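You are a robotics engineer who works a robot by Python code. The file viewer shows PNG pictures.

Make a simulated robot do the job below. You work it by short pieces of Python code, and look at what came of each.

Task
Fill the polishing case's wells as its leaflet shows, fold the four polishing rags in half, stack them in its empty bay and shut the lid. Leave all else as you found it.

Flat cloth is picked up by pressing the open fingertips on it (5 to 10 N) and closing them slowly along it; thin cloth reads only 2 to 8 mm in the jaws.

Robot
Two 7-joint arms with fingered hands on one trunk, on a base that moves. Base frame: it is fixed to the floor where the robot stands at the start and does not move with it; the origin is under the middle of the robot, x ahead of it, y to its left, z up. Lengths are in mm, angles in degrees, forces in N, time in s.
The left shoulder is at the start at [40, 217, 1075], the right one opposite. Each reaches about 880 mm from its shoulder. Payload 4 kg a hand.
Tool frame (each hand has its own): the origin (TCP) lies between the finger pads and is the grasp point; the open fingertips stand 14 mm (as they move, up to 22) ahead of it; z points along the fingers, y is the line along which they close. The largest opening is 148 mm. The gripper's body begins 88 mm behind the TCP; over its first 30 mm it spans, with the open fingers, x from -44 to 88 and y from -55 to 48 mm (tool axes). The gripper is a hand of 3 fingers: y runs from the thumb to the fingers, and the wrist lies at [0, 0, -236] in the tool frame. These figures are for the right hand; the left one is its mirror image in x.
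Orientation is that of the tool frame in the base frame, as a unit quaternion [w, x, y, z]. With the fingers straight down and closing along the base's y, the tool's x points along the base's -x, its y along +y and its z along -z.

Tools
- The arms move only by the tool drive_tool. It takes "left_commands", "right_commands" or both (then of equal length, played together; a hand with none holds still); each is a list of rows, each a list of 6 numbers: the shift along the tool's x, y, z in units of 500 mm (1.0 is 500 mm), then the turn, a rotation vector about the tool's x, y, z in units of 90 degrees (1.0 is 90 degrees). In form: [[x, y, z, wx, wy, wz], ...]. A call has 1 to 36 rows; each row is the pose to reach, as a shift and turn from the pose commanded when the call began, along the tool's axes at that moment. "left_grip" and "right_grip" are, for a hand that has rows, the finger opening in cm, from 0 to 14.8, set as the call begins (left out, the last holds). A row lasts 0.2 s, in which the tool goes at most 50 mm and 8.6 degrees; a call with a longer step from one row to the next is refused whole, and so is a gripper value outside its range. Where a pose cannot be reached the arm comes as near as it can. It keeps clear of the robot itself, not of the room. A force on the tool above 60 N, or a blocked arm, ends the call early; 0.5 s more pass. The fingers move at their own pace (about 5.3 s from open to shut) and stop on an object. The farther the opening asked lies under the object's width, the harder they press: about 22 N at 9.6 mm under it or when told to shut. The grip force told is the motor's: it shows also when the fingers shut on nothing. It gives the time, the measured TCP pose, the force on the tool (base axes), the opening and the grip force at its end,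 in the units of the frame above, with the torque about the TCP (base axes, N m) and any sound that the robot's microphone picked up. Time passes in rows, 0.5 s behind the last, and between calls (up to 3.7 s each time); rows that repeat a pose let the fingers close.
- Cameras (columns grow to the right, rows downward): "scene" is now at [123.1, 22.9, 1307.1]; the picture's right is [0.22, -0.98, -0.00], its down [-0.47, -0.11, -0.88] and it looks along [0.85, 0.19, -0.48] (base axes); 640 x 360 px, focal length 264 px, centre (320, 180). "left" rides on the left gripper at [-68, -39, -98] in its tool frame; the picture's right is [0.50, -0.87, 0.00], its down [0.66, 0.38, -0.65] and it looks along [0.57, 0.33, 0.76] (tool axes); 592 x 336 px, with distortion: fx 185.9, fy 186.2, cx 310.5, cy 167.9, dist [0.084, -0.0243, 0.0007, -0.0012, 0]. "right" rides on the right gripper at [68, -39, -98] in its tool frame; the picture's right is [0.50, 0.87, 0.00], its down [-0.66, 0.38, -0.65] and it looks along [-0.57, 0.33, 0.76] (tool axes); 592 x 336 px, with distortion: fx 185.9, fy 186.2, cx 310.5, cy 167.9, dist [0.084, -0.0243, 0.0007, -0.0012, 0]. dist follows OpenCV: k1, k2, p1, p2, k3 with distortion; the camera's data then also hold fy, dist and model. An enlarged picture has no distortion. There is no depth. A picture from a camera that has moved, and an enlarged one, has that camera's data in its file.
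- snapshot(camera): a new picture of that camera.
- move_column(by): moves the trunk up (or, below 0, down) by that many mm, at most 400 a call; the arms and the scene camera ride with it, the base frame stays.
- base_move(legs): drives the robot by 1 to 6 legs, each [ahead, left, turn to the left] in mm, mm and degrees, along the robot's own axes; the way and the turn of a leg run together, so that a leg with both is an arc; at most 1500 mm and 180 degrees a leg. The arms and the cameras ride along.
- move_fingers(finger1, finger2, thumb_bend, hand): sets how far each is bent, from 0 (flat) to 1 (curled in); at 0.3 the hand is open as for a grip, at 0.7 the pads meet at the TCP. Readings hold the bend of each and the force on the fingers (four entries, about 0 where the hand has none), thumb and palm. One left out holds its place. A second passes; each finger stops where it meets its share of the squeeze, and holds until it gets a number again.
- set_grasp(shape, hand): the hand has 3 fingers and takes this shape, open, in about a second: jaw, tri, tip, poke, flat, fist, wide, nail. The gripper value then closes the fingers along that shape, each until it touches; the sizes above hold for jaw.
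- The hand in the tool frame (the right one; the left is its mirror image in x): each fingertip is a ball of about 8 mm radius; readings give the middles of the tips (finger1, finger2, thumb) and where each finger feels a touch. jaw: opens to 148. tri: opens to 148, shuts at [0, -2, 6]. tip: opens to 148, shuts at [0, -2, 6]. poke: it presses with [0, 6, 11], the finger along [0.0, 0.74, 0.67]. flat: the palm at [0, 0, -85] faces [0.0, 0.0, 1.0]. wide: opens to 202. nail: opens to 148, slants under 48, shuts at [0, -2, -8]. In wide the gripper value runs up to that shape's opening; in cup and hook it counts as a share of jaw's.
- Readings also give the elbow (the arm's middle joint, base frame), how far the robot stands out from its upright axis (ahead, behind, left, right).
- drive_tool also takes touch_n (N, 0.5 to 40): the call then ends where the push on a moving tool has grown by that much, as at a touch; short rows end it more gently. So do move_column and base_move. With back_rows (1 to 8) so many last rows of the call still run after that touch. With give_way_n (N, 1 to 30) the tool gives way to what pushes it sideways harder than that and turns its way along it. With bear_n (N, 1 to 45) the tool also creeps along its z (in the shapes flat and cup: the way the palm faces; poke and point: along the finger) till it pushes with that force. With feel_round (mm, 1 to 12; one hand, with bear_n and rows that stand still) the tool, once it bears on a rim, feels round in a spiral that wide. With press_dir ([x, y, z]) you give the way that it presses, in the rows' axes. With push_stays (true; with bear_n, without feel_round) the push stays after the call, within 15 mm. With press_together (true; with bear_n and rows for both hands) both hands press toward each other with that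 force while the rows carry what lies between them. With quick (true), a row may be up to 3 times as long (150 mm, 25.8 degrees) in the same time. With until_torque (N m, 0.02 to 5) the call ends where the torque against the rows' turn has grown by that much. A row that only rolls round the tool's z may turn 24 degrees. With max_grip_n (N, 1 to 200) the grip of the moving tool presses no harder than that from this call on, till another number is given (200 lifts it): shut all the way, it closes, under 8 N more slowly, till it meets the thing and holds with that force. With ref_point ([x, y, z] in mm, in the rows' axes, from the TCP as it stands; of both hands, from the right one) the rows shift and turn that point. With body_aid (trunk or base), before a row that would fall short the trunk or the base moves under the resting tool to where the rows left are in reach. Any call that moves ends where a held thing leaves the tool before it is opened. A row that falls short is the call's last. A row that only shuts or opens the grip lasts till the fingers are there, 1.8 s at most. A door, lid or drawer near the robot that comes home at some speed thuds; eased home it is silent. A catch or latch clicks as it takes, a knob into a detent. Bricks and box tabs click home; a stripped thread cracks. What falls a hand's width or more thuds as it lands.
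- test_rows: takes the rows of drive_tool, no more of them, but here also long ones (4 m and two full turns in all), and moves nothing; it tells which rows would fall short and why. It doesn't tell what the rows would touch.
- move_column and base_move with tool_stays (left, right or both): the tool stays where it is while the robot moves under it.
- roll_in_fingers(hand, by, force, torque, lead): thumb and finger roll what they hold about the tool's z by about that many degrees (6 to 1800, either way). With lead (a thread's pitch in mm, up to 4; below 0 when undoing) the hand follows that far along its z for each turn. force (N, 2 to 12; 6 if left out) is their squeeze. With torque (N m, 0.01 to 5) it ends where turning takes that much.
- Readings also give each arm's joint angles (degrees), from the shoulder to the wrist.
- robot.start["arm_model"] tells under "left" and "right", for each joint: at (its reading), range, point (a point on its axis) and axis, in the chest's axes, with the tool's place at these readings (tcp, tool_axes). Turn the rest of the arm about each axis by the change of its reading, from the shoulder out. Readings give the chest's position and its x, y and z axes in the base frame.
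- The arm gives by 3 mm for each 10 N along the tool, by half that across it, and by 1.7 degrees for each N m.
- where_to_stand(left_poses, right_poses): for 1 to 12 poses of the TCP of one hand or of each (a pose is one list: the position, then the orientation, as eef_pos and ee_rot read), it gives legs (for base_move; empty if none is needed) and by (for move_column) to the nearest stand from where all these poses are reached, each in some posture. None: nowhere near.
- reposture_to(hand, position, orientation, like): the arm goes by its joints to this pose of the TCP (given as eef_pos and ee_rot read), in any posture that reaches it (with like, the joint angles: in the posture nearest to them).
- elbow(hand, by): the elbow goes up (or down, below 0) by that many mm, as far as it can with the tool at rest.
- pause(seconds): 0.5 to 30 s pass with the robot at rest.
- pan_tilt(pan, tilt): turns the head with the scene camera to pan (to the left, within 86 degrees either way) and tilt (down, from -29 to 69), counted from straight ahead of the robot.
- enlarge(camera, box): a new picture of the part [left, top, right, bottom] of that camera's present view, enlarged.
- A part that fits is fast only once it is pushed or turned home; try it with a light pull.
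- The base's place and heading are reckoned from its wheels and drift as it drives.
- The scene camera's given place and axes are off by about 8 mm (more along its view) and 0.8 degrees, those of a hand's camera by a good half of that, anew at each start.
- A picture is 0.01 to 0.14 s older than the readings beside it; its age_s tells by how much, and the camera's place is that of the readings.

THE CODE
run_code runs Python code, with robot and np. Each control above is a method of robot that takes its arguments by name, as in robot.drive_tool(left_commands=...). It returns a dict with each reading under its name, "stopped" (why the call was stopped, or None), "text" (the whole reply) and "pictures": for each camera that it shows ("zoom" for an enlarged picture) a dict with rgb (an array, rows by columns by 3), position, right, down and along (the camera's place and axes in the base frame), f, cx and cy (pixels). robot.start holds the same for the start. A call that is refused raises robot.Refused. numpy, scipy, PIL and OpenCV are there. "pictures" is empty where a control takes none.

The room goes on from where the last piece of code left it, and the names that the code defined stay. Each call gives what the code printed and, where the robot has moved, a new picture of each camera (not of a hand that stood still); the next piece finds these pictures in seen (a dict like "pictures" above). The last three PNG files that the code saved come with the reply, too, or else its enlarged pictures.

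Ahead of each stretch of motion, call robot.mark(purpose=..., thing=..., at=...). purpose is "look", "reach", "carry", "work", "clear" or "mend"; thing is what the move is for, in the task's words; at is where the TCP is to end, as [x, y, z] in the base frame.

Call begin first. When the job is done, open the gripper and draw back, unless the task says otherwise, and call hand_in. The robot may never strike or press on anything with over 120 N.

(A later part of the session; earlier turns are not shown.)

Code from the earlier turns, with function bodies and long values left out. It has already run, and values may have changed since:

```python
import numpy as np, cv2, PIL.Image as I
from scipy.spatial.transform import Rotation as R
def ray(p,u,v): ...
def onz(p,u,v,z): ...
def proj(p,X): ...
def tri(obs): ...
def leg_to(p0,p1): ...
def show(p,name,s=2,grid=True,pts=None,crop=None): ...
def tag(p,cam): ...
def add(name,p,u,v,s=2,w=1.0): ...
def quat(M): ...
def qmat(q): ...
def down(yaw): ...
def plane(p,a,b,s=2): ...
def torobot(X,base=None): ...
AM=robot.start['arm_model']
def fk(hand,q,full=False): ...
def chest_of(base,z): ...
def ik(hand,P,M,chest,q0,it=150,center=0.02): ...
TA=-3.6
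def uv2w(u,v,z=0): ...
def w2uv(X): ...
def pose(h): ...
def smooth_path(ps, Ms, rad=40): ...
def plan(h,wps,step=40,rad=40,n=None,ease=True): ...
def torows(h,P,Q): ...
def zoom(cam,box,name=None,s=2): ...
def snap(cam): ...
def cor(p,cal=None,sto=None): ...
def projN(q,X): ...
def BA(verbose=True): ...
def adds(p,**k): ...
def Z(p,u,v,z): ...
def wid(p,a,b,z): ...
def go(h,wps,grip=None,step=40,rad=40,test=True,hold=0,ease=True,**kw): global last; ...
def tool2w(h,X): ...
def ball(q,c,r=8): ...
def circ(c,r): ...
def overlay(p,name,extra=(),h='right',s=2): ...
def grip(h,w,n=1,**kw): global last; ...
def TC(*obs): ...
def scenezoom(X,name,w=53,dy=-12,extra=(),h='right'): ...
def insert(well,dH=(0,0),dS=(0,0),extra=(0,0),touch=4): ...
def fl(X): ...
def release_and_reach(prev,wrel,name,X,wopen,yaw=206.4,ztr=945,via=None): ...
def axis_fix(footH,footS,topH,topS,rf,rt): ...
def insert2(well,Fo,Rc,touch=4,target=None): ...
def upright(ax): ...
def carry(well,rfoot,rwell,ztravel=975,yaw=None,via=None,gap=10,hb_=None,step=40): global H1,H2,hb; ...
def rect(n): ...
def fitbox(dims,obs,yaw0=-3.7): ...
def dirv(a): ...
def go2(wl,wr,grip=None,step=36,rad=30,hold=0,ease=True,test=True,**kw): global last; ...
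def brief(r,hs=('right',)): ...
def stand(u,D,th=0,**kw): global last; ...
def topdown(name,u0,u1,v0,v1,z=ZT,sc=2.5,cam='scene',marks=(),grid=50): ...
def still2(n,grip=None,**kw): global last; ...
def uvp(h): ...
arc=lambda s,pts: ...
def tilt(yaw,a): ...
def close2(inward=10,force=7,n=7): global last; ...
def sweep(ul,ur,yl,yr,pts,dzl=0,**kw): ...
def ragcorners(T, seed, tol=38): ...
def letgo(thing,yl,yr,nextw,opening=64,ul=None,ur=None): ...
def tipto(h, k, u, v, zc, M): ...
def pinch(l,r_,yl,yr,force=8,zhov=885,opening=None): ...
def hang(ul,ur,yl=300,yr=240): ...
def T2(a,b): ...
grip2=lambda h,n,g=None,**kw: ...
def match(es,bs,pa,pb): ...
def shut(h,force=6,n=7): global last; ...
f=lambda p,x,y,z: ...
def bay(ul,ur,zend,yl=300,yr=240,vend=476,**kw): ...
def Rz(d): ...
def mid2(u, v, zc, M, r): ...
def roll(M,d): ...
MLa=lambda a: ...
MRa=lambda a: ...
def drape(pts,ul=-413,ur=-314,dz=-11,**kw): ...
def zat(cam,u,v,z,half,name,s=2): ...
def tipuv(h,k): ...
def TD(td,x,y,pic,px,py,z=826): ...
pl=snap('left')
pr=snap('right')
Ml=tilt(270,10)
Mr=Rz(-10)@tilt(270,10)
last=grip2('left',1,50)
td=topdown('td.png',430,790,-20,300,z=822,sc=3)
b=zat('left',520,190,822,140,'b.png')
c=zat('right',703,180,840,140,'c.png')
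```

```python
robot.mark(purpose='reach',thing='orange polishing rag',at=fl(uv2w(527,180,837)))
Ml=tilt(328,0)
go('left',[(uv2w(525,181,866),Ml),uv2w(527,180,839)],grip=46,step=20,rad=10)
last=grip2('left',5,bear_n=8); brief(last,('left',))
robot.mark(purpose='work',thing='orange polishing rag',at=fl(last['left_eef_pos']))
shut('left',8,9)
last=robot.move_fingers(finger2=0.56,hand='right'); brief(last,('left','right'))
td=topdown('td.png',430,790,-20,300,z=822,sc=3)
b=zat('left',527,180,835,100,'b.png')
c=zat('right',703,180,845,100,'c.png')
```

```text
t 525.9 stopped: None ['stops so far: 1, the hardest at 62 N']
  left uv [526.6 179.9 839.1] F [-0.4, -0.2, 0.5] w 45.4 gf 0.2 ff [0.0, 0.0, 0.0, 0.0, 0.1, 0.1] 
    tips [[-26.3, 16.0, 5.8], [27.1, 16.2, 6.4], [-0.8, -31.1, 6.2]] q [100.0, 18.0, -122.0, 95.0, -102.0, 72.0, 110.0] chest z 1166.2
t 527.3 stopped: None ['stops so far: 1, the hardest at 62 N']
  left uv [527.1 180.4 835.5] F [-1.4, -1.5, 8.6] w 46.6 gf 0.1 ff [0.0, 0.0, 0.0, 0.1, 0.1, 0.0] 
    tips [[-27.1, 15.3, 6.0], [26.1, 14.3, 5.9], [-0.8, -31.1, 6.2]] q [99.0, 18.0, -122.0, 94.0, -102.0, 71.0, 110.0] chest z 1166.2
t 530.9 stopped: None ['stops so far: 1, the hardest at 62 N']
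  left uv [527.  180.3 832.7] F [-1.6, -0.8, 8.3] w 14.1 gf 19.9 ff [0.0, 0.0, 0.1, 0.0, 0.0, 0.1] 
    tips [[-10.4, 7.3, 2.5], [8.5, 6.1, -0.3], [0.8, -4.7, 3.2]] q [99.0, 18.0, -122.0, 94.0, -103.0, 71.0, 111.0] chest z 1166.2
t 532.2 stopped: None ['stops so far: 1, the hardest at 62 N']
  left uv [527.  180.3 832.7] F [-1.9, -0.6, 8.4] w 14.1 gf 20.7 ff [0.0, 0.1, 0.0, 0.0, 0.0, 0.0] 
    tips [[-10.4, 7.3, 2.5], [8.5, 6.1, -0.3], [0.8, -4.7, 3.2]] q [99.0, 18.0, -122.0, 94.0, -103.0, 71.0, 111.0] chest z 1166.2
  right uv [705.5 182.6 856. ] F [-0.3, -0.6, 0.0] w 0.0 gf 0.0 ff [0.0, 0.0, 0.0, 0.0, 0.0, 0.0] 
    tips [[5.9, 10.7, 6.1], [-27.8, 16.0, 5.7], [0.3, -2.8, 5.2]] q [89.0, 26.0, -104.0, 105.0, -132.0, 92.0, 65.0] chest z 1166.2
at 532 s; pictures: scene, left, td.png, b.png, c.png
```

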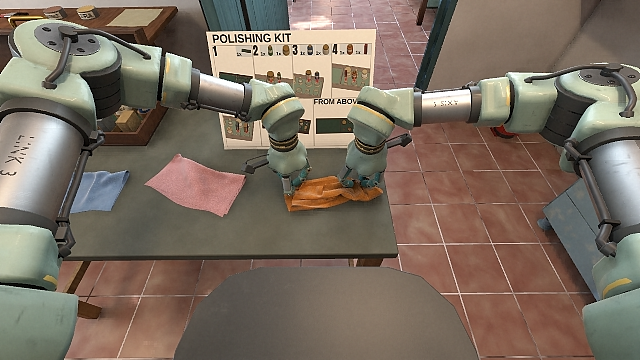

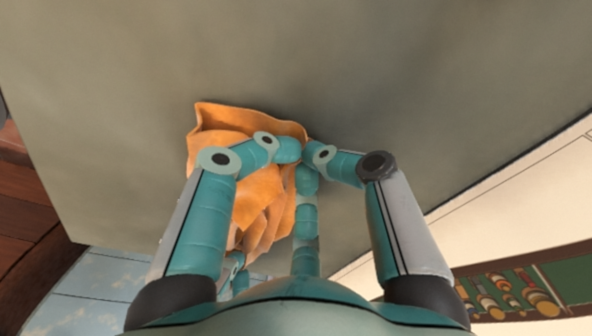

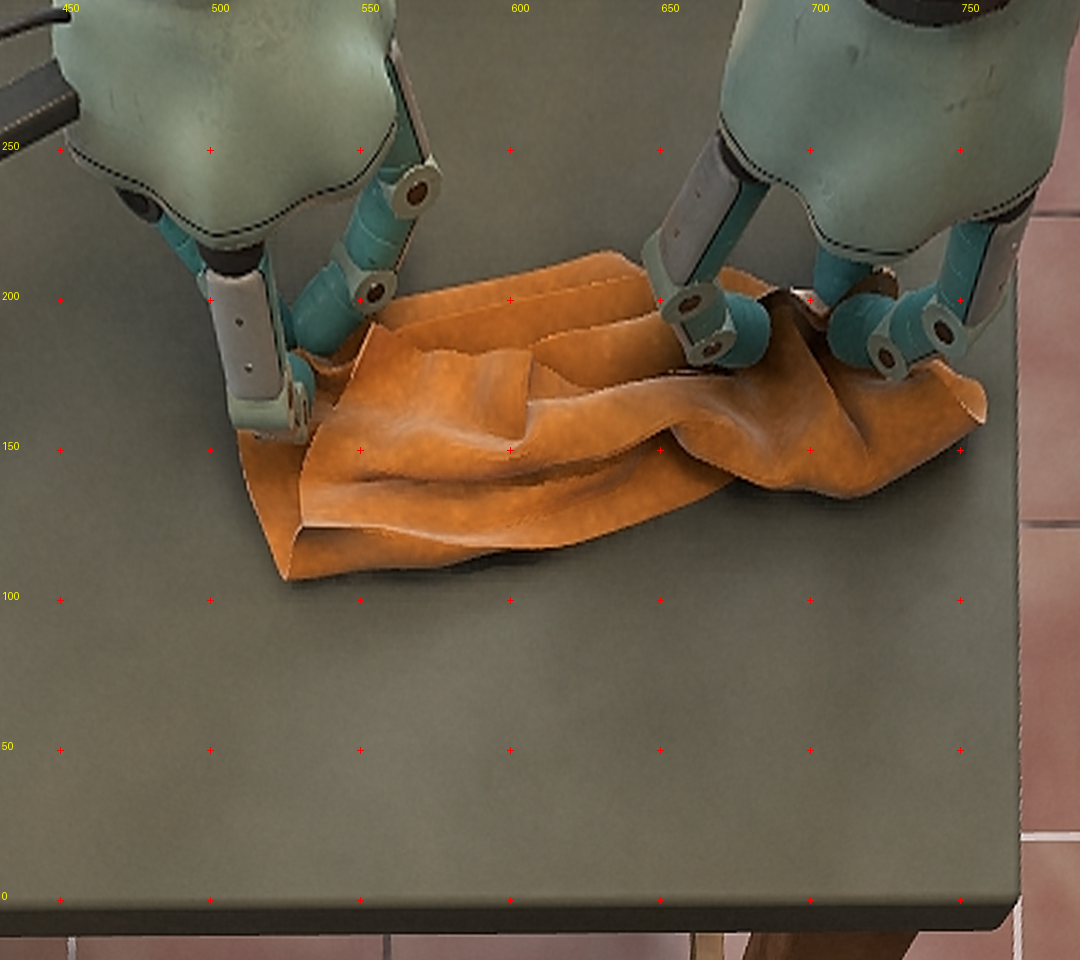

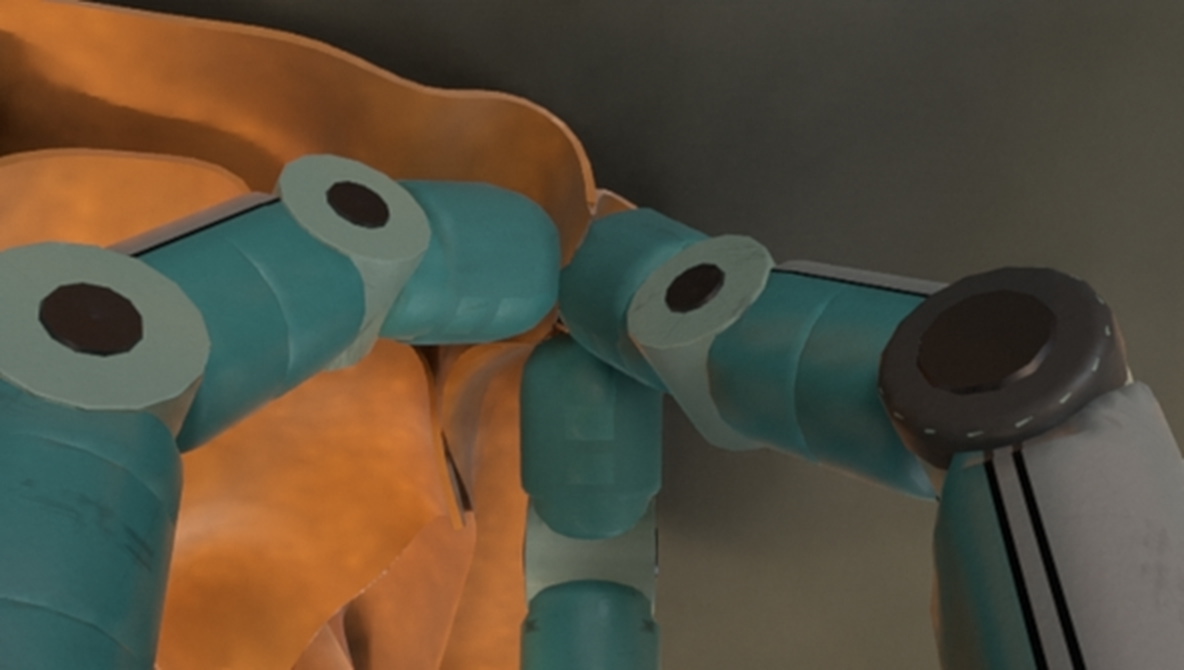

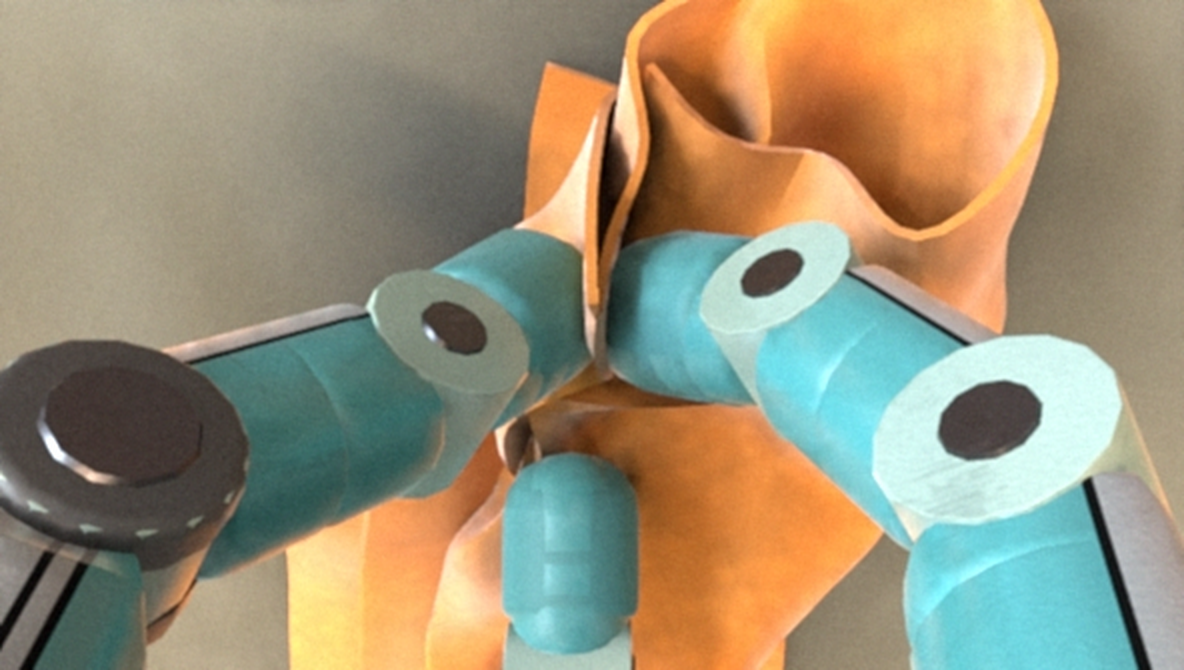

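```python
robot.mark(purpose='work',thing='orange polishing rag',at=fl(uv2w(695,178,905)))
go2([uv2w(527,180,850),uv2w(530,180,895)],[uv2w(703,182,865),uv2w(695,180,905)],step=9,rad=10)
b=zat('left',530,180,885,130,'b.png')
c=zat('right',695,180,895,130,'c.png')
a=zat('scene',612,170,860,70,'a.png')
```

```text
t 534.7 stopped: None ['stops so far: 1, the hardest at 62 N']
  left uv [529.5 179.6 892.2] F [0.3, -0.3, 0.1] w 13.4 gf 20.1 ff [0.0, 0.0, 0.1, 0.1, 0.0, 0.0] 
    tips [[-10.4, 7.3, 2.5], [8.5, 6.1, -0.3], [0.8, -4.7, 3.2]] q [105.0, 19.0, -120.0, 97.0, -99.0, 76.0, 108.0] chest z 1166.2
  right uv [694.9 180.5 904.7] F [-0.2, -0.2, -1.1] w 0.0 gf 0.1 ff [0.1, 0.0, 0.0, 0.0, 0.1, 0.0] 
    tips [[5.9, 10.7, 6.1], [-27.7, 17.1, 6.2], [0.2, -2.4, 5.8]] q [94.0, 25.0, -101.0, 106.0, -128.0, 96.0, 63.0] chest z 1166.2
at 535 s; pictures: scene, right, left, b.png, c.png, a.png
```

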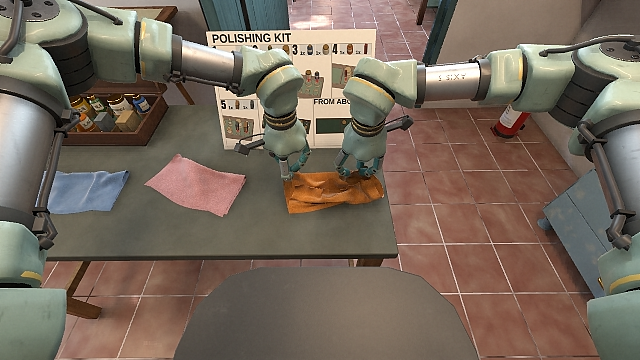

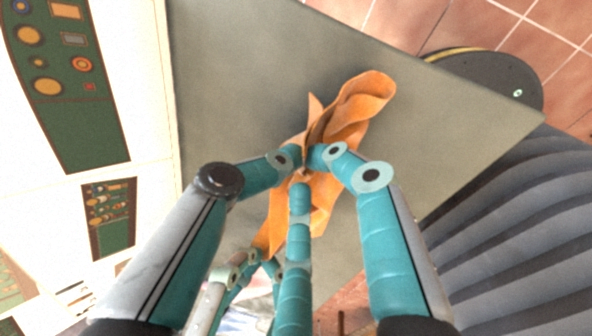

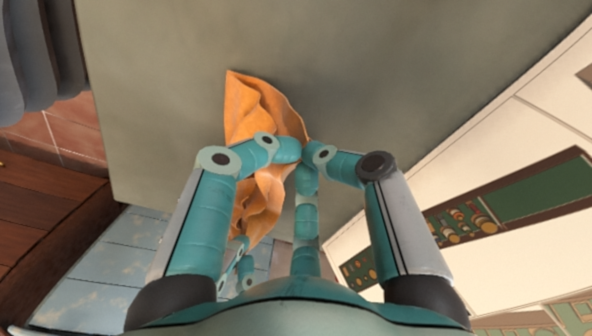

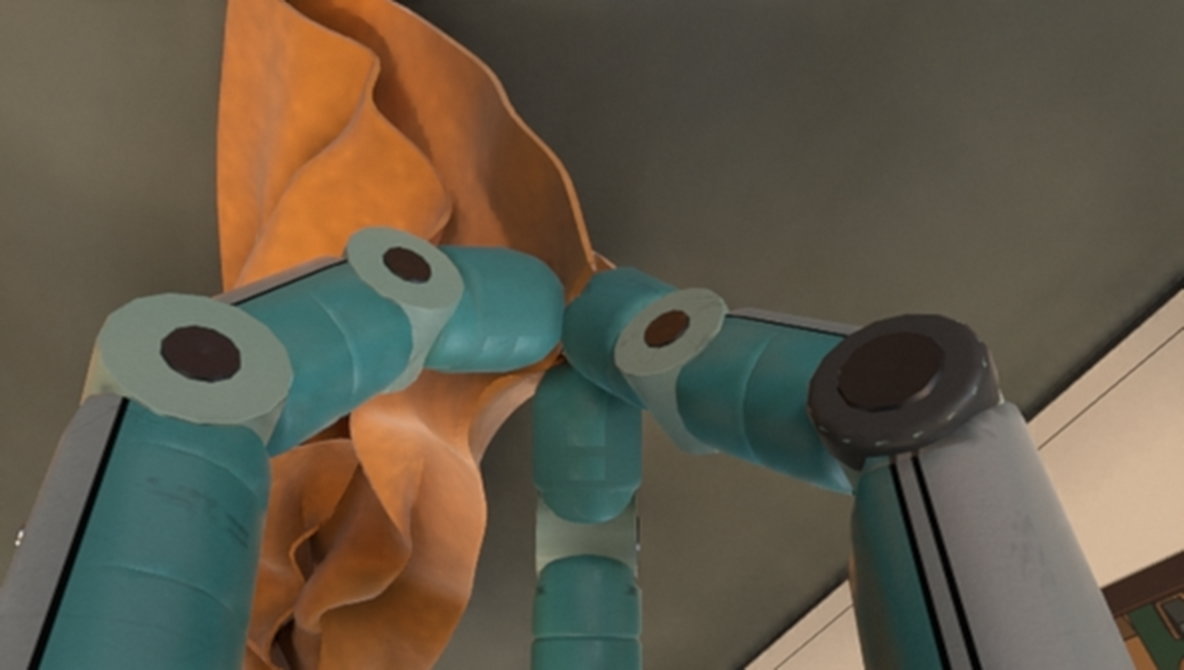

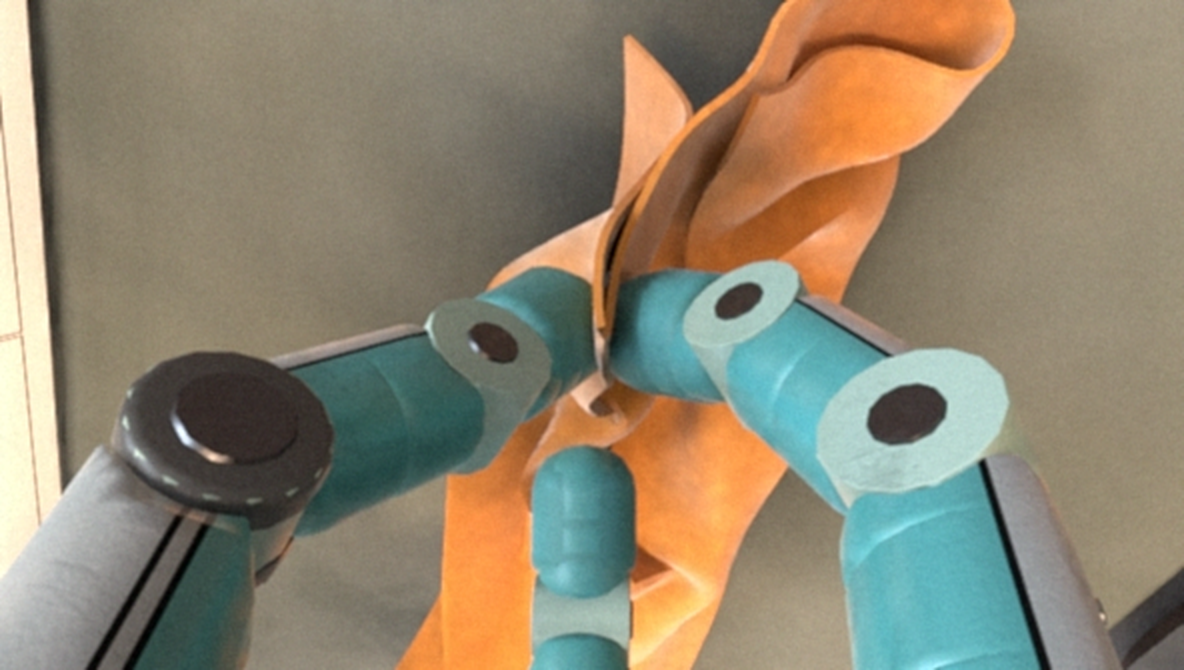

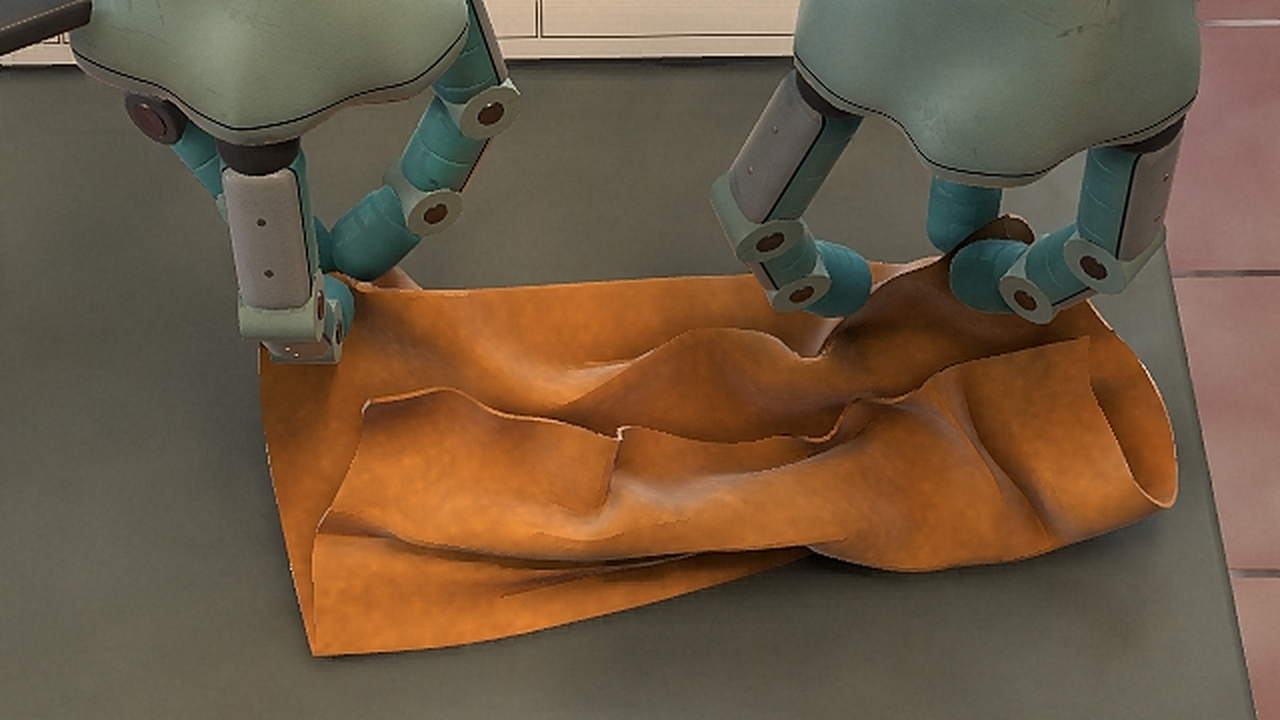

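```python
robot.mark(purpose='work',thing='orange polishing rag',at=fl(uv2w(668,160,1040)))
go2([uv2w(520,178,970),uv2w(506,165,1062)],[uv2w(684,178,962),uv2w(668,165,1040)],step=20,rad=30)
b=zat('left',530,165,980,200,'b.png')
c=zat('right',660,165,960,200,'c.png')
a=zat('scene',590,165,940,110,'a.png')
```

```text
t 537.3 stopped: None ['stops so far: 1, the hardest at 62 N']
  left uv [ 505.8  164.9 1061.9] F [-0.2, 0.4, -0.2] w 13.4 gf 19.8 ff [0.0, 0.1, 0.1, 0.1, 0.0, 0.0] 
    tips [[-10.4, 7.3, 2.5], [8.5, 6.1, -0.3], [0.8, -4.7, 3.2]] q [123.0, 24.0, -114.0, 98.0, -89.0, 93.0, 94.0] chest z 1166.2
  right uv [ 668.   164.7 1040.1] F [-0.1, -0.3, -1.3] w 0.0 gf 0.1 ff [0.0, 0.0, 0.0, 0.1, 0.0, 0.0] 
    tips [[5.9, 10.7, 6.1], [-27.7, 17.1, 6.2], [0.2, -2.4, 5.8]] q [109.0, 21.0, -95.0, 105.0, -117.0, 107.0, 58.0] chest z 1166.2
at 539 s; pictures: scene, right, left, b.png, c.png, a.png
```

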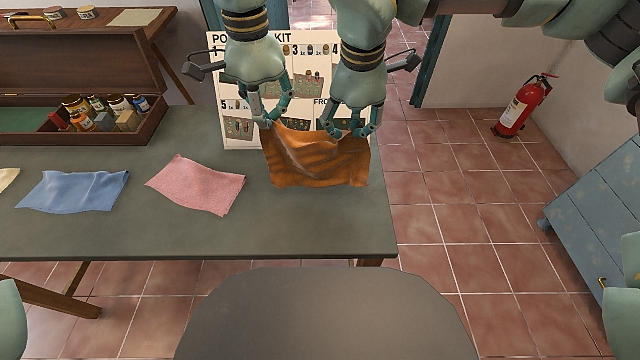

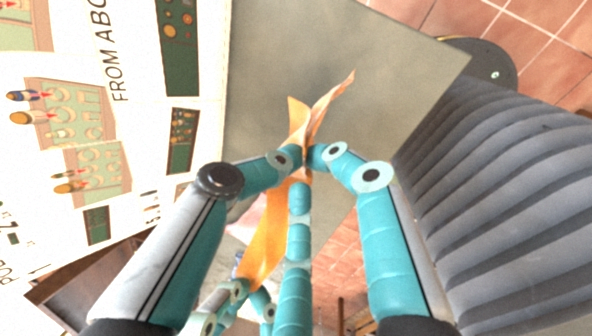

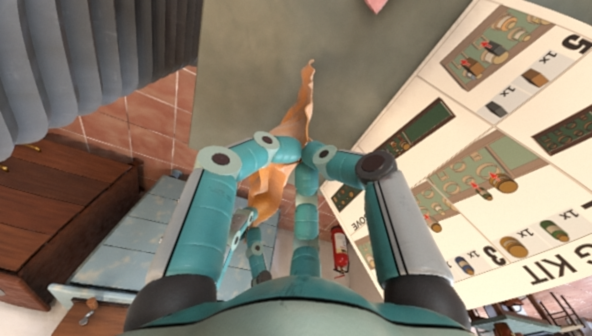

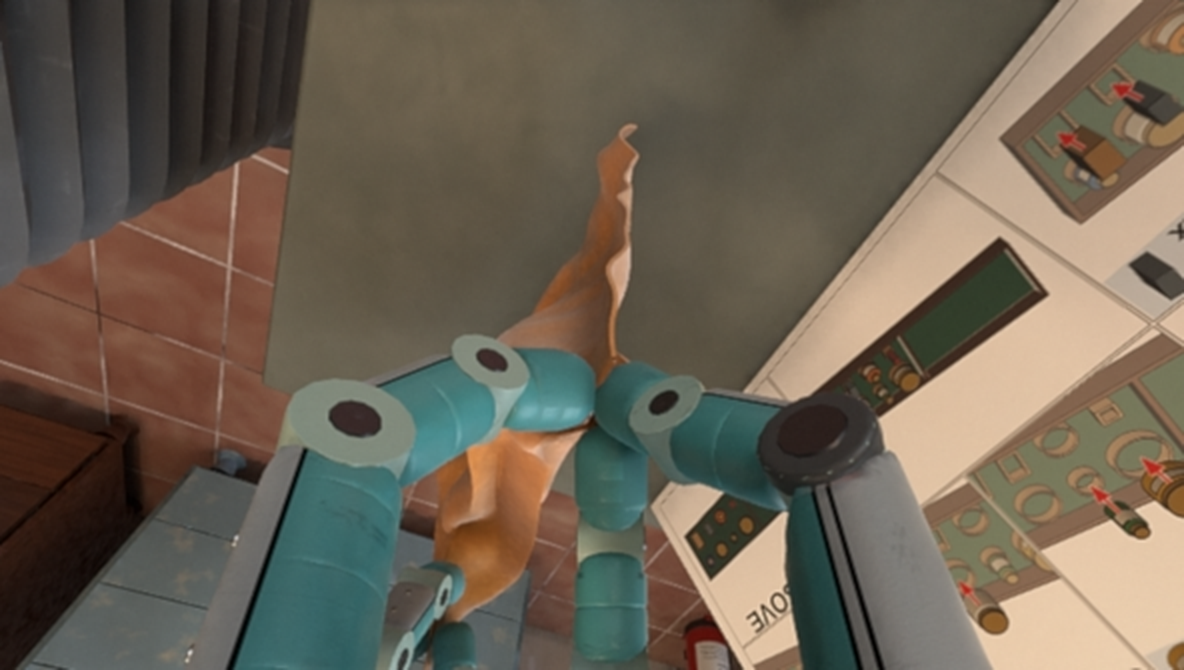

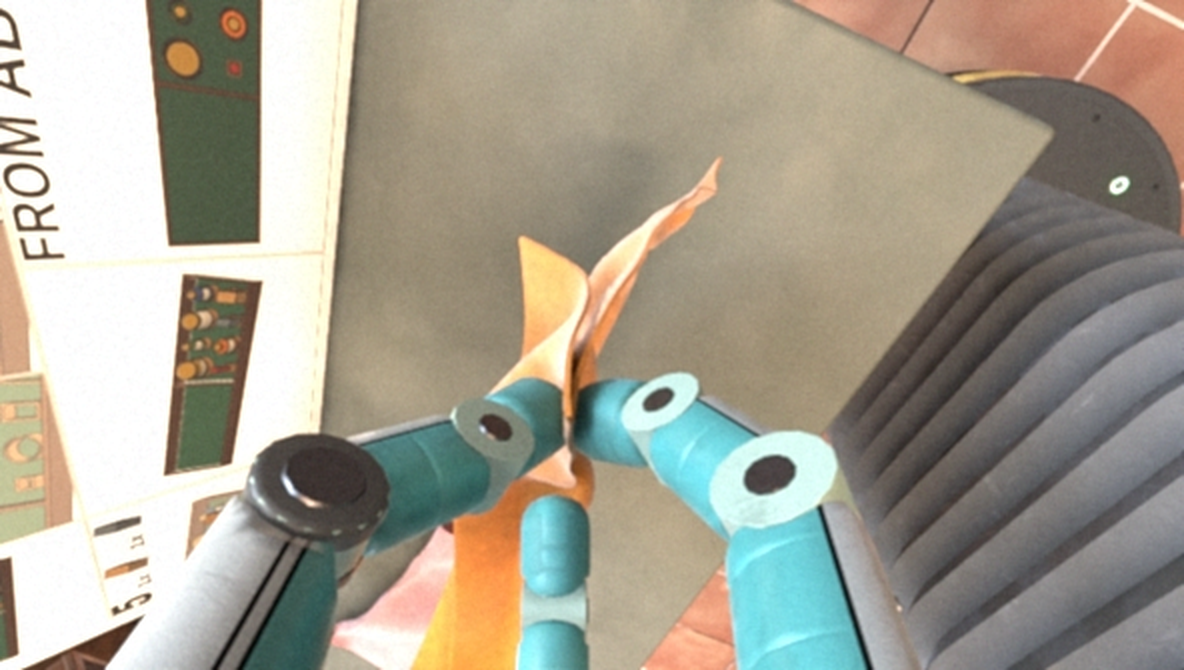

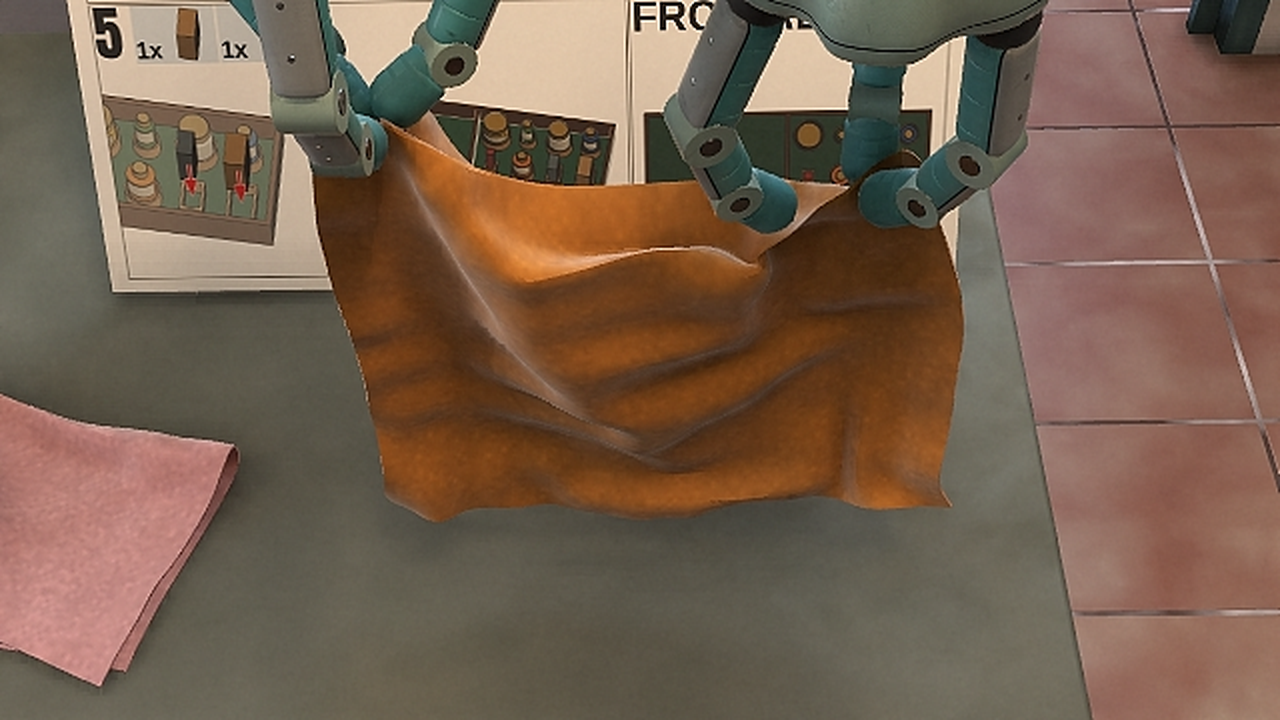

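```python
print('bottom L',T2((a,436,521),(b,630,126)))
print('bottom L kink',T2((a,386,495),(b,633,150)))
print('bottom R',T2((a,950,505),(c,720,158)))
print('tuft apex R',T2((a,915,155),(c,570,420)))
print([tipuv(h,k) for h in ('left','right') for k in range(3)])
for z in (980,990,1000,1010): print(z,f(c,520,236,z))
for x,y in [(436,521),(386,495),(640,517),(830,497),(950,505),(962,320),(315,180),(355,340),(600,185),(690,182),(530,282),(650,462)]:
    P0=Z(a,x,y,800);P1=Z(a,x,y,1100);p0,p1=w2uv(P0),w2uv(P1);t=(165-p0[1])/(p1[1]-p0[1]);print((x,y),np.round(p0+t*(p1-p0)))
```

```text
bottom L (array([494.6, 165.1, 832.5]), ([4.3, 4.3],))
bottom L kink (array([487.8, 161.7, 866.4]), ([6.6, 6.6],))
bottom R (array([711.9, 141.6, 878.3]), ([0.6, 0.6],))
tuft apex R (array([ 680.1,  161.7, 1043.7]), ([1.8, 1.8],))
[array([ 506.5,  152.2, 1059.4]), array([ 515.5,  168.8, 1062.2]), array([ 502.3,  168.1, 1058.7]), array([ 672.2,  154.3, 1032.2]), array([ 638. ,  153.8, 1031. ]), array([ 668.8,  168. , 1034.8])]
980 [685.7 192.3 980. ]
990 [689.2 190.7 990. ]
1000 [ 692.6  189.  1000. ]
1010 [ 696.1  187.4 1010. ]
(436, 521) [499. 165. 836.]
(386, 495) [480. 165. 855.]
(640, 517) [587. 165. 839.]
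(830, 497) [668. 165. 852.]
(950, 505) [719. 165. 846.]
(962, 320) [708. 165. 961.]
(315, 180) [ 484.  165. 1031.]
(355, 340) [484. 165. 952.]
(600, 185) [ 579.  165. 1027.]
(690, 182) [ 609.  165. 1028.]
(530, 282) [552. 165. 982.]
(650, 462) [592. 165. 877.]
at 539 s; pictures: none, as the robot has not moved
```

```python
def P7(u,v,z,M): return [*map(float,uv2w(u,v,z)),*map(float,quat(M))]
print(np.round(quat(pose('left')[1]),3),last['left_ee_rot'])
for a_ in (45,55,65):
    r=robot.where_to_stand(left_poses=[P7(512,-10,800,tilt(270,a_)),P7(512,-10,960,tilt(270,45))],right_poses=[P7(692,-10,800,tilt(270,a_)),P7(692,-10,960,tilt(270,45))])
    print(a_,r['text'])
print(robot.start['arm_model']['right'])
```

```text
[ 0.   0.9  0.5 -0. ] [0.0, 0.89, 0.456, -0.001]
45 legs: [[-150.0, 0.0, 0.0]]
by: 0.0
55 legs: [[-150.0, 0.0, 0.0]]
by: 0.0
65 legs: [[-150.0, 0.0, 0.0]]
by: 0.0
{'at': [116.47, 32.32, -81.68, 100.97, -113.21, 135.19, 113.91], 'range': [[-66.0, 170.0], [-23.0, 147.0], [-147.0, 147.0], [2.0, 144.0], [-164.0, 164.0], [-164.0, 164.0], [-172.0, 172.0]], 'point': [[35.5, -147.0, 0.9], [35.5, -217.1, 0.9], [118.3, -275.7, 42.5], [323.5, -387.3, 150.5], [370.9, -316.3, 189.5], [419.3, -142.1, 244.0], [419.6, -141.8, 189.0]], 'axis': [[0.0, -1.0, -0.0005], [0.4495, 0.0005, -0.8933], [0.7549, -0.5349, 0.3796], [-0.5139, -0.1227, 0.849], [0.2564, 0.9225, 0.2885], [-0.3479, 0.7945, -0.4977], [0.0058, 0.0057, -1.0]], 'slides': [False, False, False, False, False, False, False], 'tcp': [420.7, -140.7, 8.3], 'tool_axes': [[-1.0, 0.0002, -0.0058], [0.0001, 1.0, 0.0057], [0.0058, 0.0057, -1.0]]}
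at 539 s; pictures: scene
```

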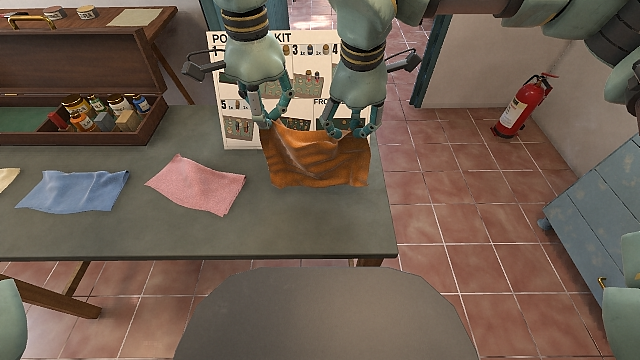

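```python
def study(D,seqs,u0=610,zc=1166,th=0):
    b=[*uv2w(u0,-D)[:2],90+TA+th]; ch=chest_of(b,zc)
    for h,seq in seqs.items():
        q=np.array(last[h+'_joint angles'],float); out=[]; prev=None
        for (u,v,z,M) in seq:
            if prev is not None:
                for s in (0.33,0.66):
                    Mi=prev[1]@R.from_rotvec(R.from_matrix(prev[1].T@M).as_rotvec()*s).as_matrix()
                    q,e,m,el=ik(h,prev[0]+s*(uv2w(u,v,z)-prev[0]),Mi,ch,q,it=60)
            q,e,m,el=ik(h,uv2w(u,v,z),M,ch,q,it=100); prev=(uv2w(u,v,z),M)
            out.append(f'({v},{z}) e{e:.0f} m{m:.0f} q{np.round(q).astype(int).tolist()}')
        print(D,h); [print('   ',o) for o in out]
for D in (430,470):
    study(D,{'left':[(506,40,1062,tilt(328,0)),(506,0,1018,tilt(328,0)),(506,200,838,tilt(328,10)),(506,90,940,tilt(328,0)),(506,5,840,tilt(328,-10)),(510,-10,800,tilt(270,55)),(510,60,960,tilt(270,45))],
             'right':[(668,40,1040,tilt(260,10)),(668,0,970,tilt(260,10)),(672,140,845,tilt(260,30)),(690,185,838,tilt(240,0)),(690,5,840,tilt(240,-10)),(690,-10,800,tilt(270,55)),(690,60,960,tilt(270,45))]})
```

```text
430 left
    (40,1062) e0 m43 q[116, 27, -104, 100, -99, 103, 96]
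    (0,1018) e0 m32 q[109, 30, -100, 112, -105, 101, 107]
    (200,838) e0 m40 q[87, 17, -106, 68, -117, 80, 89]
    (90,940) e0 m44 q[99, 25, -103, 92, -111, 97, 94]
    (5,840) e0 m43 q[87, 27, -104, 101, -114, 94, 103]
    (-10,800) e178 m0 q[100, -23, -147, 137, -164, 106, 159]
    (60,960) e4 m0 q[114, 20, -129, 136, -164, 90, 102]
430 right
    (40,1040) e0 m36 q[112, 22, -99, 108, -111, 99, 63]
    (0,970) e0 m25 q[107, 23, -104, 119, -117, 92, 78]
    (140,845) e0 m18 q[95, 17, -120, 102, -146, 73, 90]
    (185,838) e0 m33 q[86, 10, -104, 55, -111, 90, 48]
    (5,840) e0 m43 q[87, 23, -104, 99, -113, 93, 77]
    (-10,800) e156 m0 q[100, -23, -147, 134, -164, 105, 156]
    (60,960) e0 m1 q[114, 16, -128, 134, -163, 91, 103]
470 left
    (40,1062) e0 m42 q[115, 24, -105, 90, -100, 104, 88]
    (0,1018) e0 m41 q[109, 28, -101, 103, -106, 102, 99]
    (200,838) e0 m34 q[86, 11, -104, 51, -114, 81, 77]
    (90,940) e0 m44 q[98, 21, -103, 81, -110, 97, 86]
    (5,840) e0 m43 q[87, 24, -104, 91, -112, 95, 94]
    (-10,800) e194 m0 q[103, -23, -147, 132, -164, 98, 157]
    (60,960) e0 m2 q[111, 23, -126, 128, -162, 86, 95]
470 right
    (40,1040) e0 m44 q[111, 21, -101, 98, -111, 98, 56]
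    (0,970) e0 m34 q[106, 22, -105, 110, -116, 91, 70]
    (140,845) e0 m23 q[93, 16, -118, 92, -141, 70, 83]
    (185,838) e0 m23 q[84, 0, -103, 30, -110, 94, 31]
    (5,840) e0 m43 q[87, 21, -104, 89, -111, 95, 68]
    (-10,800) e173 m0 q[102, -23, -147, 130, -164, 97, 155]
    (60,960) e0 m4 q[112, 18, -126, 126, -160, 86, 97]
at 539 s; pictures: none, as the robot has not moved
```

```python
def family(h,P,M,ch,n=60,seed=0):
    rng=np.random.default_rng(seed); rg=np.array(AM[h]['range']); S=[]
    for i in range(n):
        q,e,m,el=ik(h,P,M,ch,rng.uniform(rg[:,0],rg[:,1]),it=120)
        if e<1.5 and not any(np.abs(q-s[0]).max()<25 for s in S): S.append((q,m,el))
    return sorted(S,key=lambda s:-s[1])
for D,zc in ((470,1166),(540,1166),(470,1050),(540,1050)):
    b=[*uv2w(610,-D)[:2],90+TA]; ch=chest_of(b,zc)
    print(D,zc)
    for q,m,el in family('right',uv2w(690,-10,805),tilt(270,50),ch,30)[:6]: print('   ',np.round(q).astype(int).tolist(),round(m),np.round(w2uv(el)))
```

```text
470 1166
    [22, 20, -58, 127, 127, 118, 18] 17 [ 930. -282.  848.]
    [7, 7, -38, 128, 14, -107, -112] 16 [ 852. -363.  808.]
    [55, 27, -98, 128, 45, -124, -39] 16 [ 967. -154.  971.]
    [-5, -16, -18, 127, 129, 91, -23] 7 [ 720. -430.  816.]
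540 1166
    [17, 8, -37, 116, 18, -102, -112] 28 [ 858. -371.  825.]
    [57, 27, -92, 116, 41, -108, -54] 28 [ 967. -216.  984.]
    [21, 13, -44, 116, 136, 105, 12] 28 [ 887. -349.  839.]
470 1050
    [14, -11, -27, 139, 102, 139, -44] 5 [ 744. -316.  713.]
    [84, 23, -107, 139, 76, -134, -15] 5 [ 945.  -86. 1006.]
    [15, -9, -28, 139, 30, -141, -114] 5 [ 755. -310.  712.]
540 1050
    [25, -2, -28, 127, 117, 133, -28] 17 [ 797. -320.  733.]
    [91, 24, -112, 127, 64, -108, -33] 17 [ 952. -156. 1047.]
    [25, -2, -28, 127, 36, -133, -109] 17 [ 800. -319.  734.]
    [65, 27, -80, 127, 65, -127, -50] 17 [ 966. -191.  911.]
at 539 s; pictures: none, as the robot has not moved
```

```python
robot.mark(purpose='mend',thing='orange polishing rag',at=fl(uv2w(672,200,848)))
Mr=lambda a: Rz(-10)@tilt(270,a)
Ml=lambda a: tilt(328,a)
wl=[(uv2w(506,100,1064),Ml(-3)),(uv2w(506,40,1058),Ml(-6)),(uv2w(506,62,1036),Ml(-3)),(uv2w(506,125,975),Ml(3)),(uv2w(507,190,912),Ml(8)),(uv2w(508,238,862),Ml(10)),(uv2w(508,243,852),Ml(10))]
wr=[(uv2w(667,100,1030),Mr(3)),(uv2w(666,40,1008),Mr(0)),(uv2w(666,62,984),Mr(5)),(uv2w(667,125,925),Mr(18)),(uv2w(670,183,882),Mr(30)),(uv2w(672,203,862),Mr(30)),(uv2w(672,200,850),Mr(28))]
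def go2s(wl,wr,step=20,grip=None,hold=0,test=True,**kw):
    # both hands pass their k-th waypoints together
    global last
    from scipy.interpolate import PchipInterpolator as PC
    from scipy.spatial.transform import Slerp
    P={};Q={}
    for h,w in (('left',wl),('right',wr)):
        p0,M0=pose(h); P[h]=np.array([p0]+[x[0] for x in w]); Q[h]=R.from_matrix([M0]+[x[1] for x in w])
    c=np.r_[0,np.cumsum(np.max([np.maximum(np.linalg.norm(np.diff(P[h],axis=0),axis=1)/step,np.degrees((Q[h][:-1].inv()*Q[h][1:]).magnitude())/6.5) for h in P],axis=0)+1e-6)]
    n=int(np.ceil(c[-1]+1.1)); w=np.ones(n); w[0]=.5; w[-1]=.4; s=np.minimum(np.cumsum(w)/w.sum()*c[-1],c[-1])
    a={}
    for h in P:
        rows=torows(h,PC(c,P[h])(s),Slerp(c,Q[h])(s).as_matrix()); a[h+'_commands']=rows+[rows[-1]]*hold
    if test:
        t=robot.test_rows(**a)
        if 'short' in t['text'] or 'every row is in reach' not in t['text']: print('TEST:',t['text']); raise RuntimeError('rows fall short')
    if grip is not None: a['left_grip']=a['right_grip']=grip/10
    last=robot.drive_tool(**a,**kw); brief(last,('left','right')); return last
go2s(wl,wr,step=18)
td=topdown('td.png',430,790,-20,320,z=822,sc=3)
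b=zat('left',520,200,830,200,'b.png')
c=zat('right',690,220,830,170,'c.png')
```

```text
t 544.6 stopped: None ['stops so far: 1, the hardest at 62 N']
  left uv [508.2 242.8 851.8] F [-0.3, -0.1, 0.6] w 13.4 gf 19.5 ff [0.0, 0.0, 0.0, 0.0, 0.1, 0.0] 
    tips [[-10.4, 7.3, 2.5], [8.5, 6.1, -0.3], [0.8, -4.7, 3.2]] q [101.0, 20.0, -123.0, 91.0, -109.0, 67.0, 112.0] chest z 1166.1
  right uv [671.7 199.8 850.2] F [0.0, -1.5, -0.7] w 0.0 gf 0.1 ff [0.0, 0.1, 0.0, 0.0, 0.0, 0.0] 
    tips [[7.0, 11.4, 6.0], [-27.7, 17.1, 6.2], [0.2, -2.4, 5.8]] q [92.0, 18.0, -113.0, 111.0, -153.0, 93.0, 84.0] chest z 1166.1
at 545 s; pictures: scene, right, left, td.png, b.png, c.png
```

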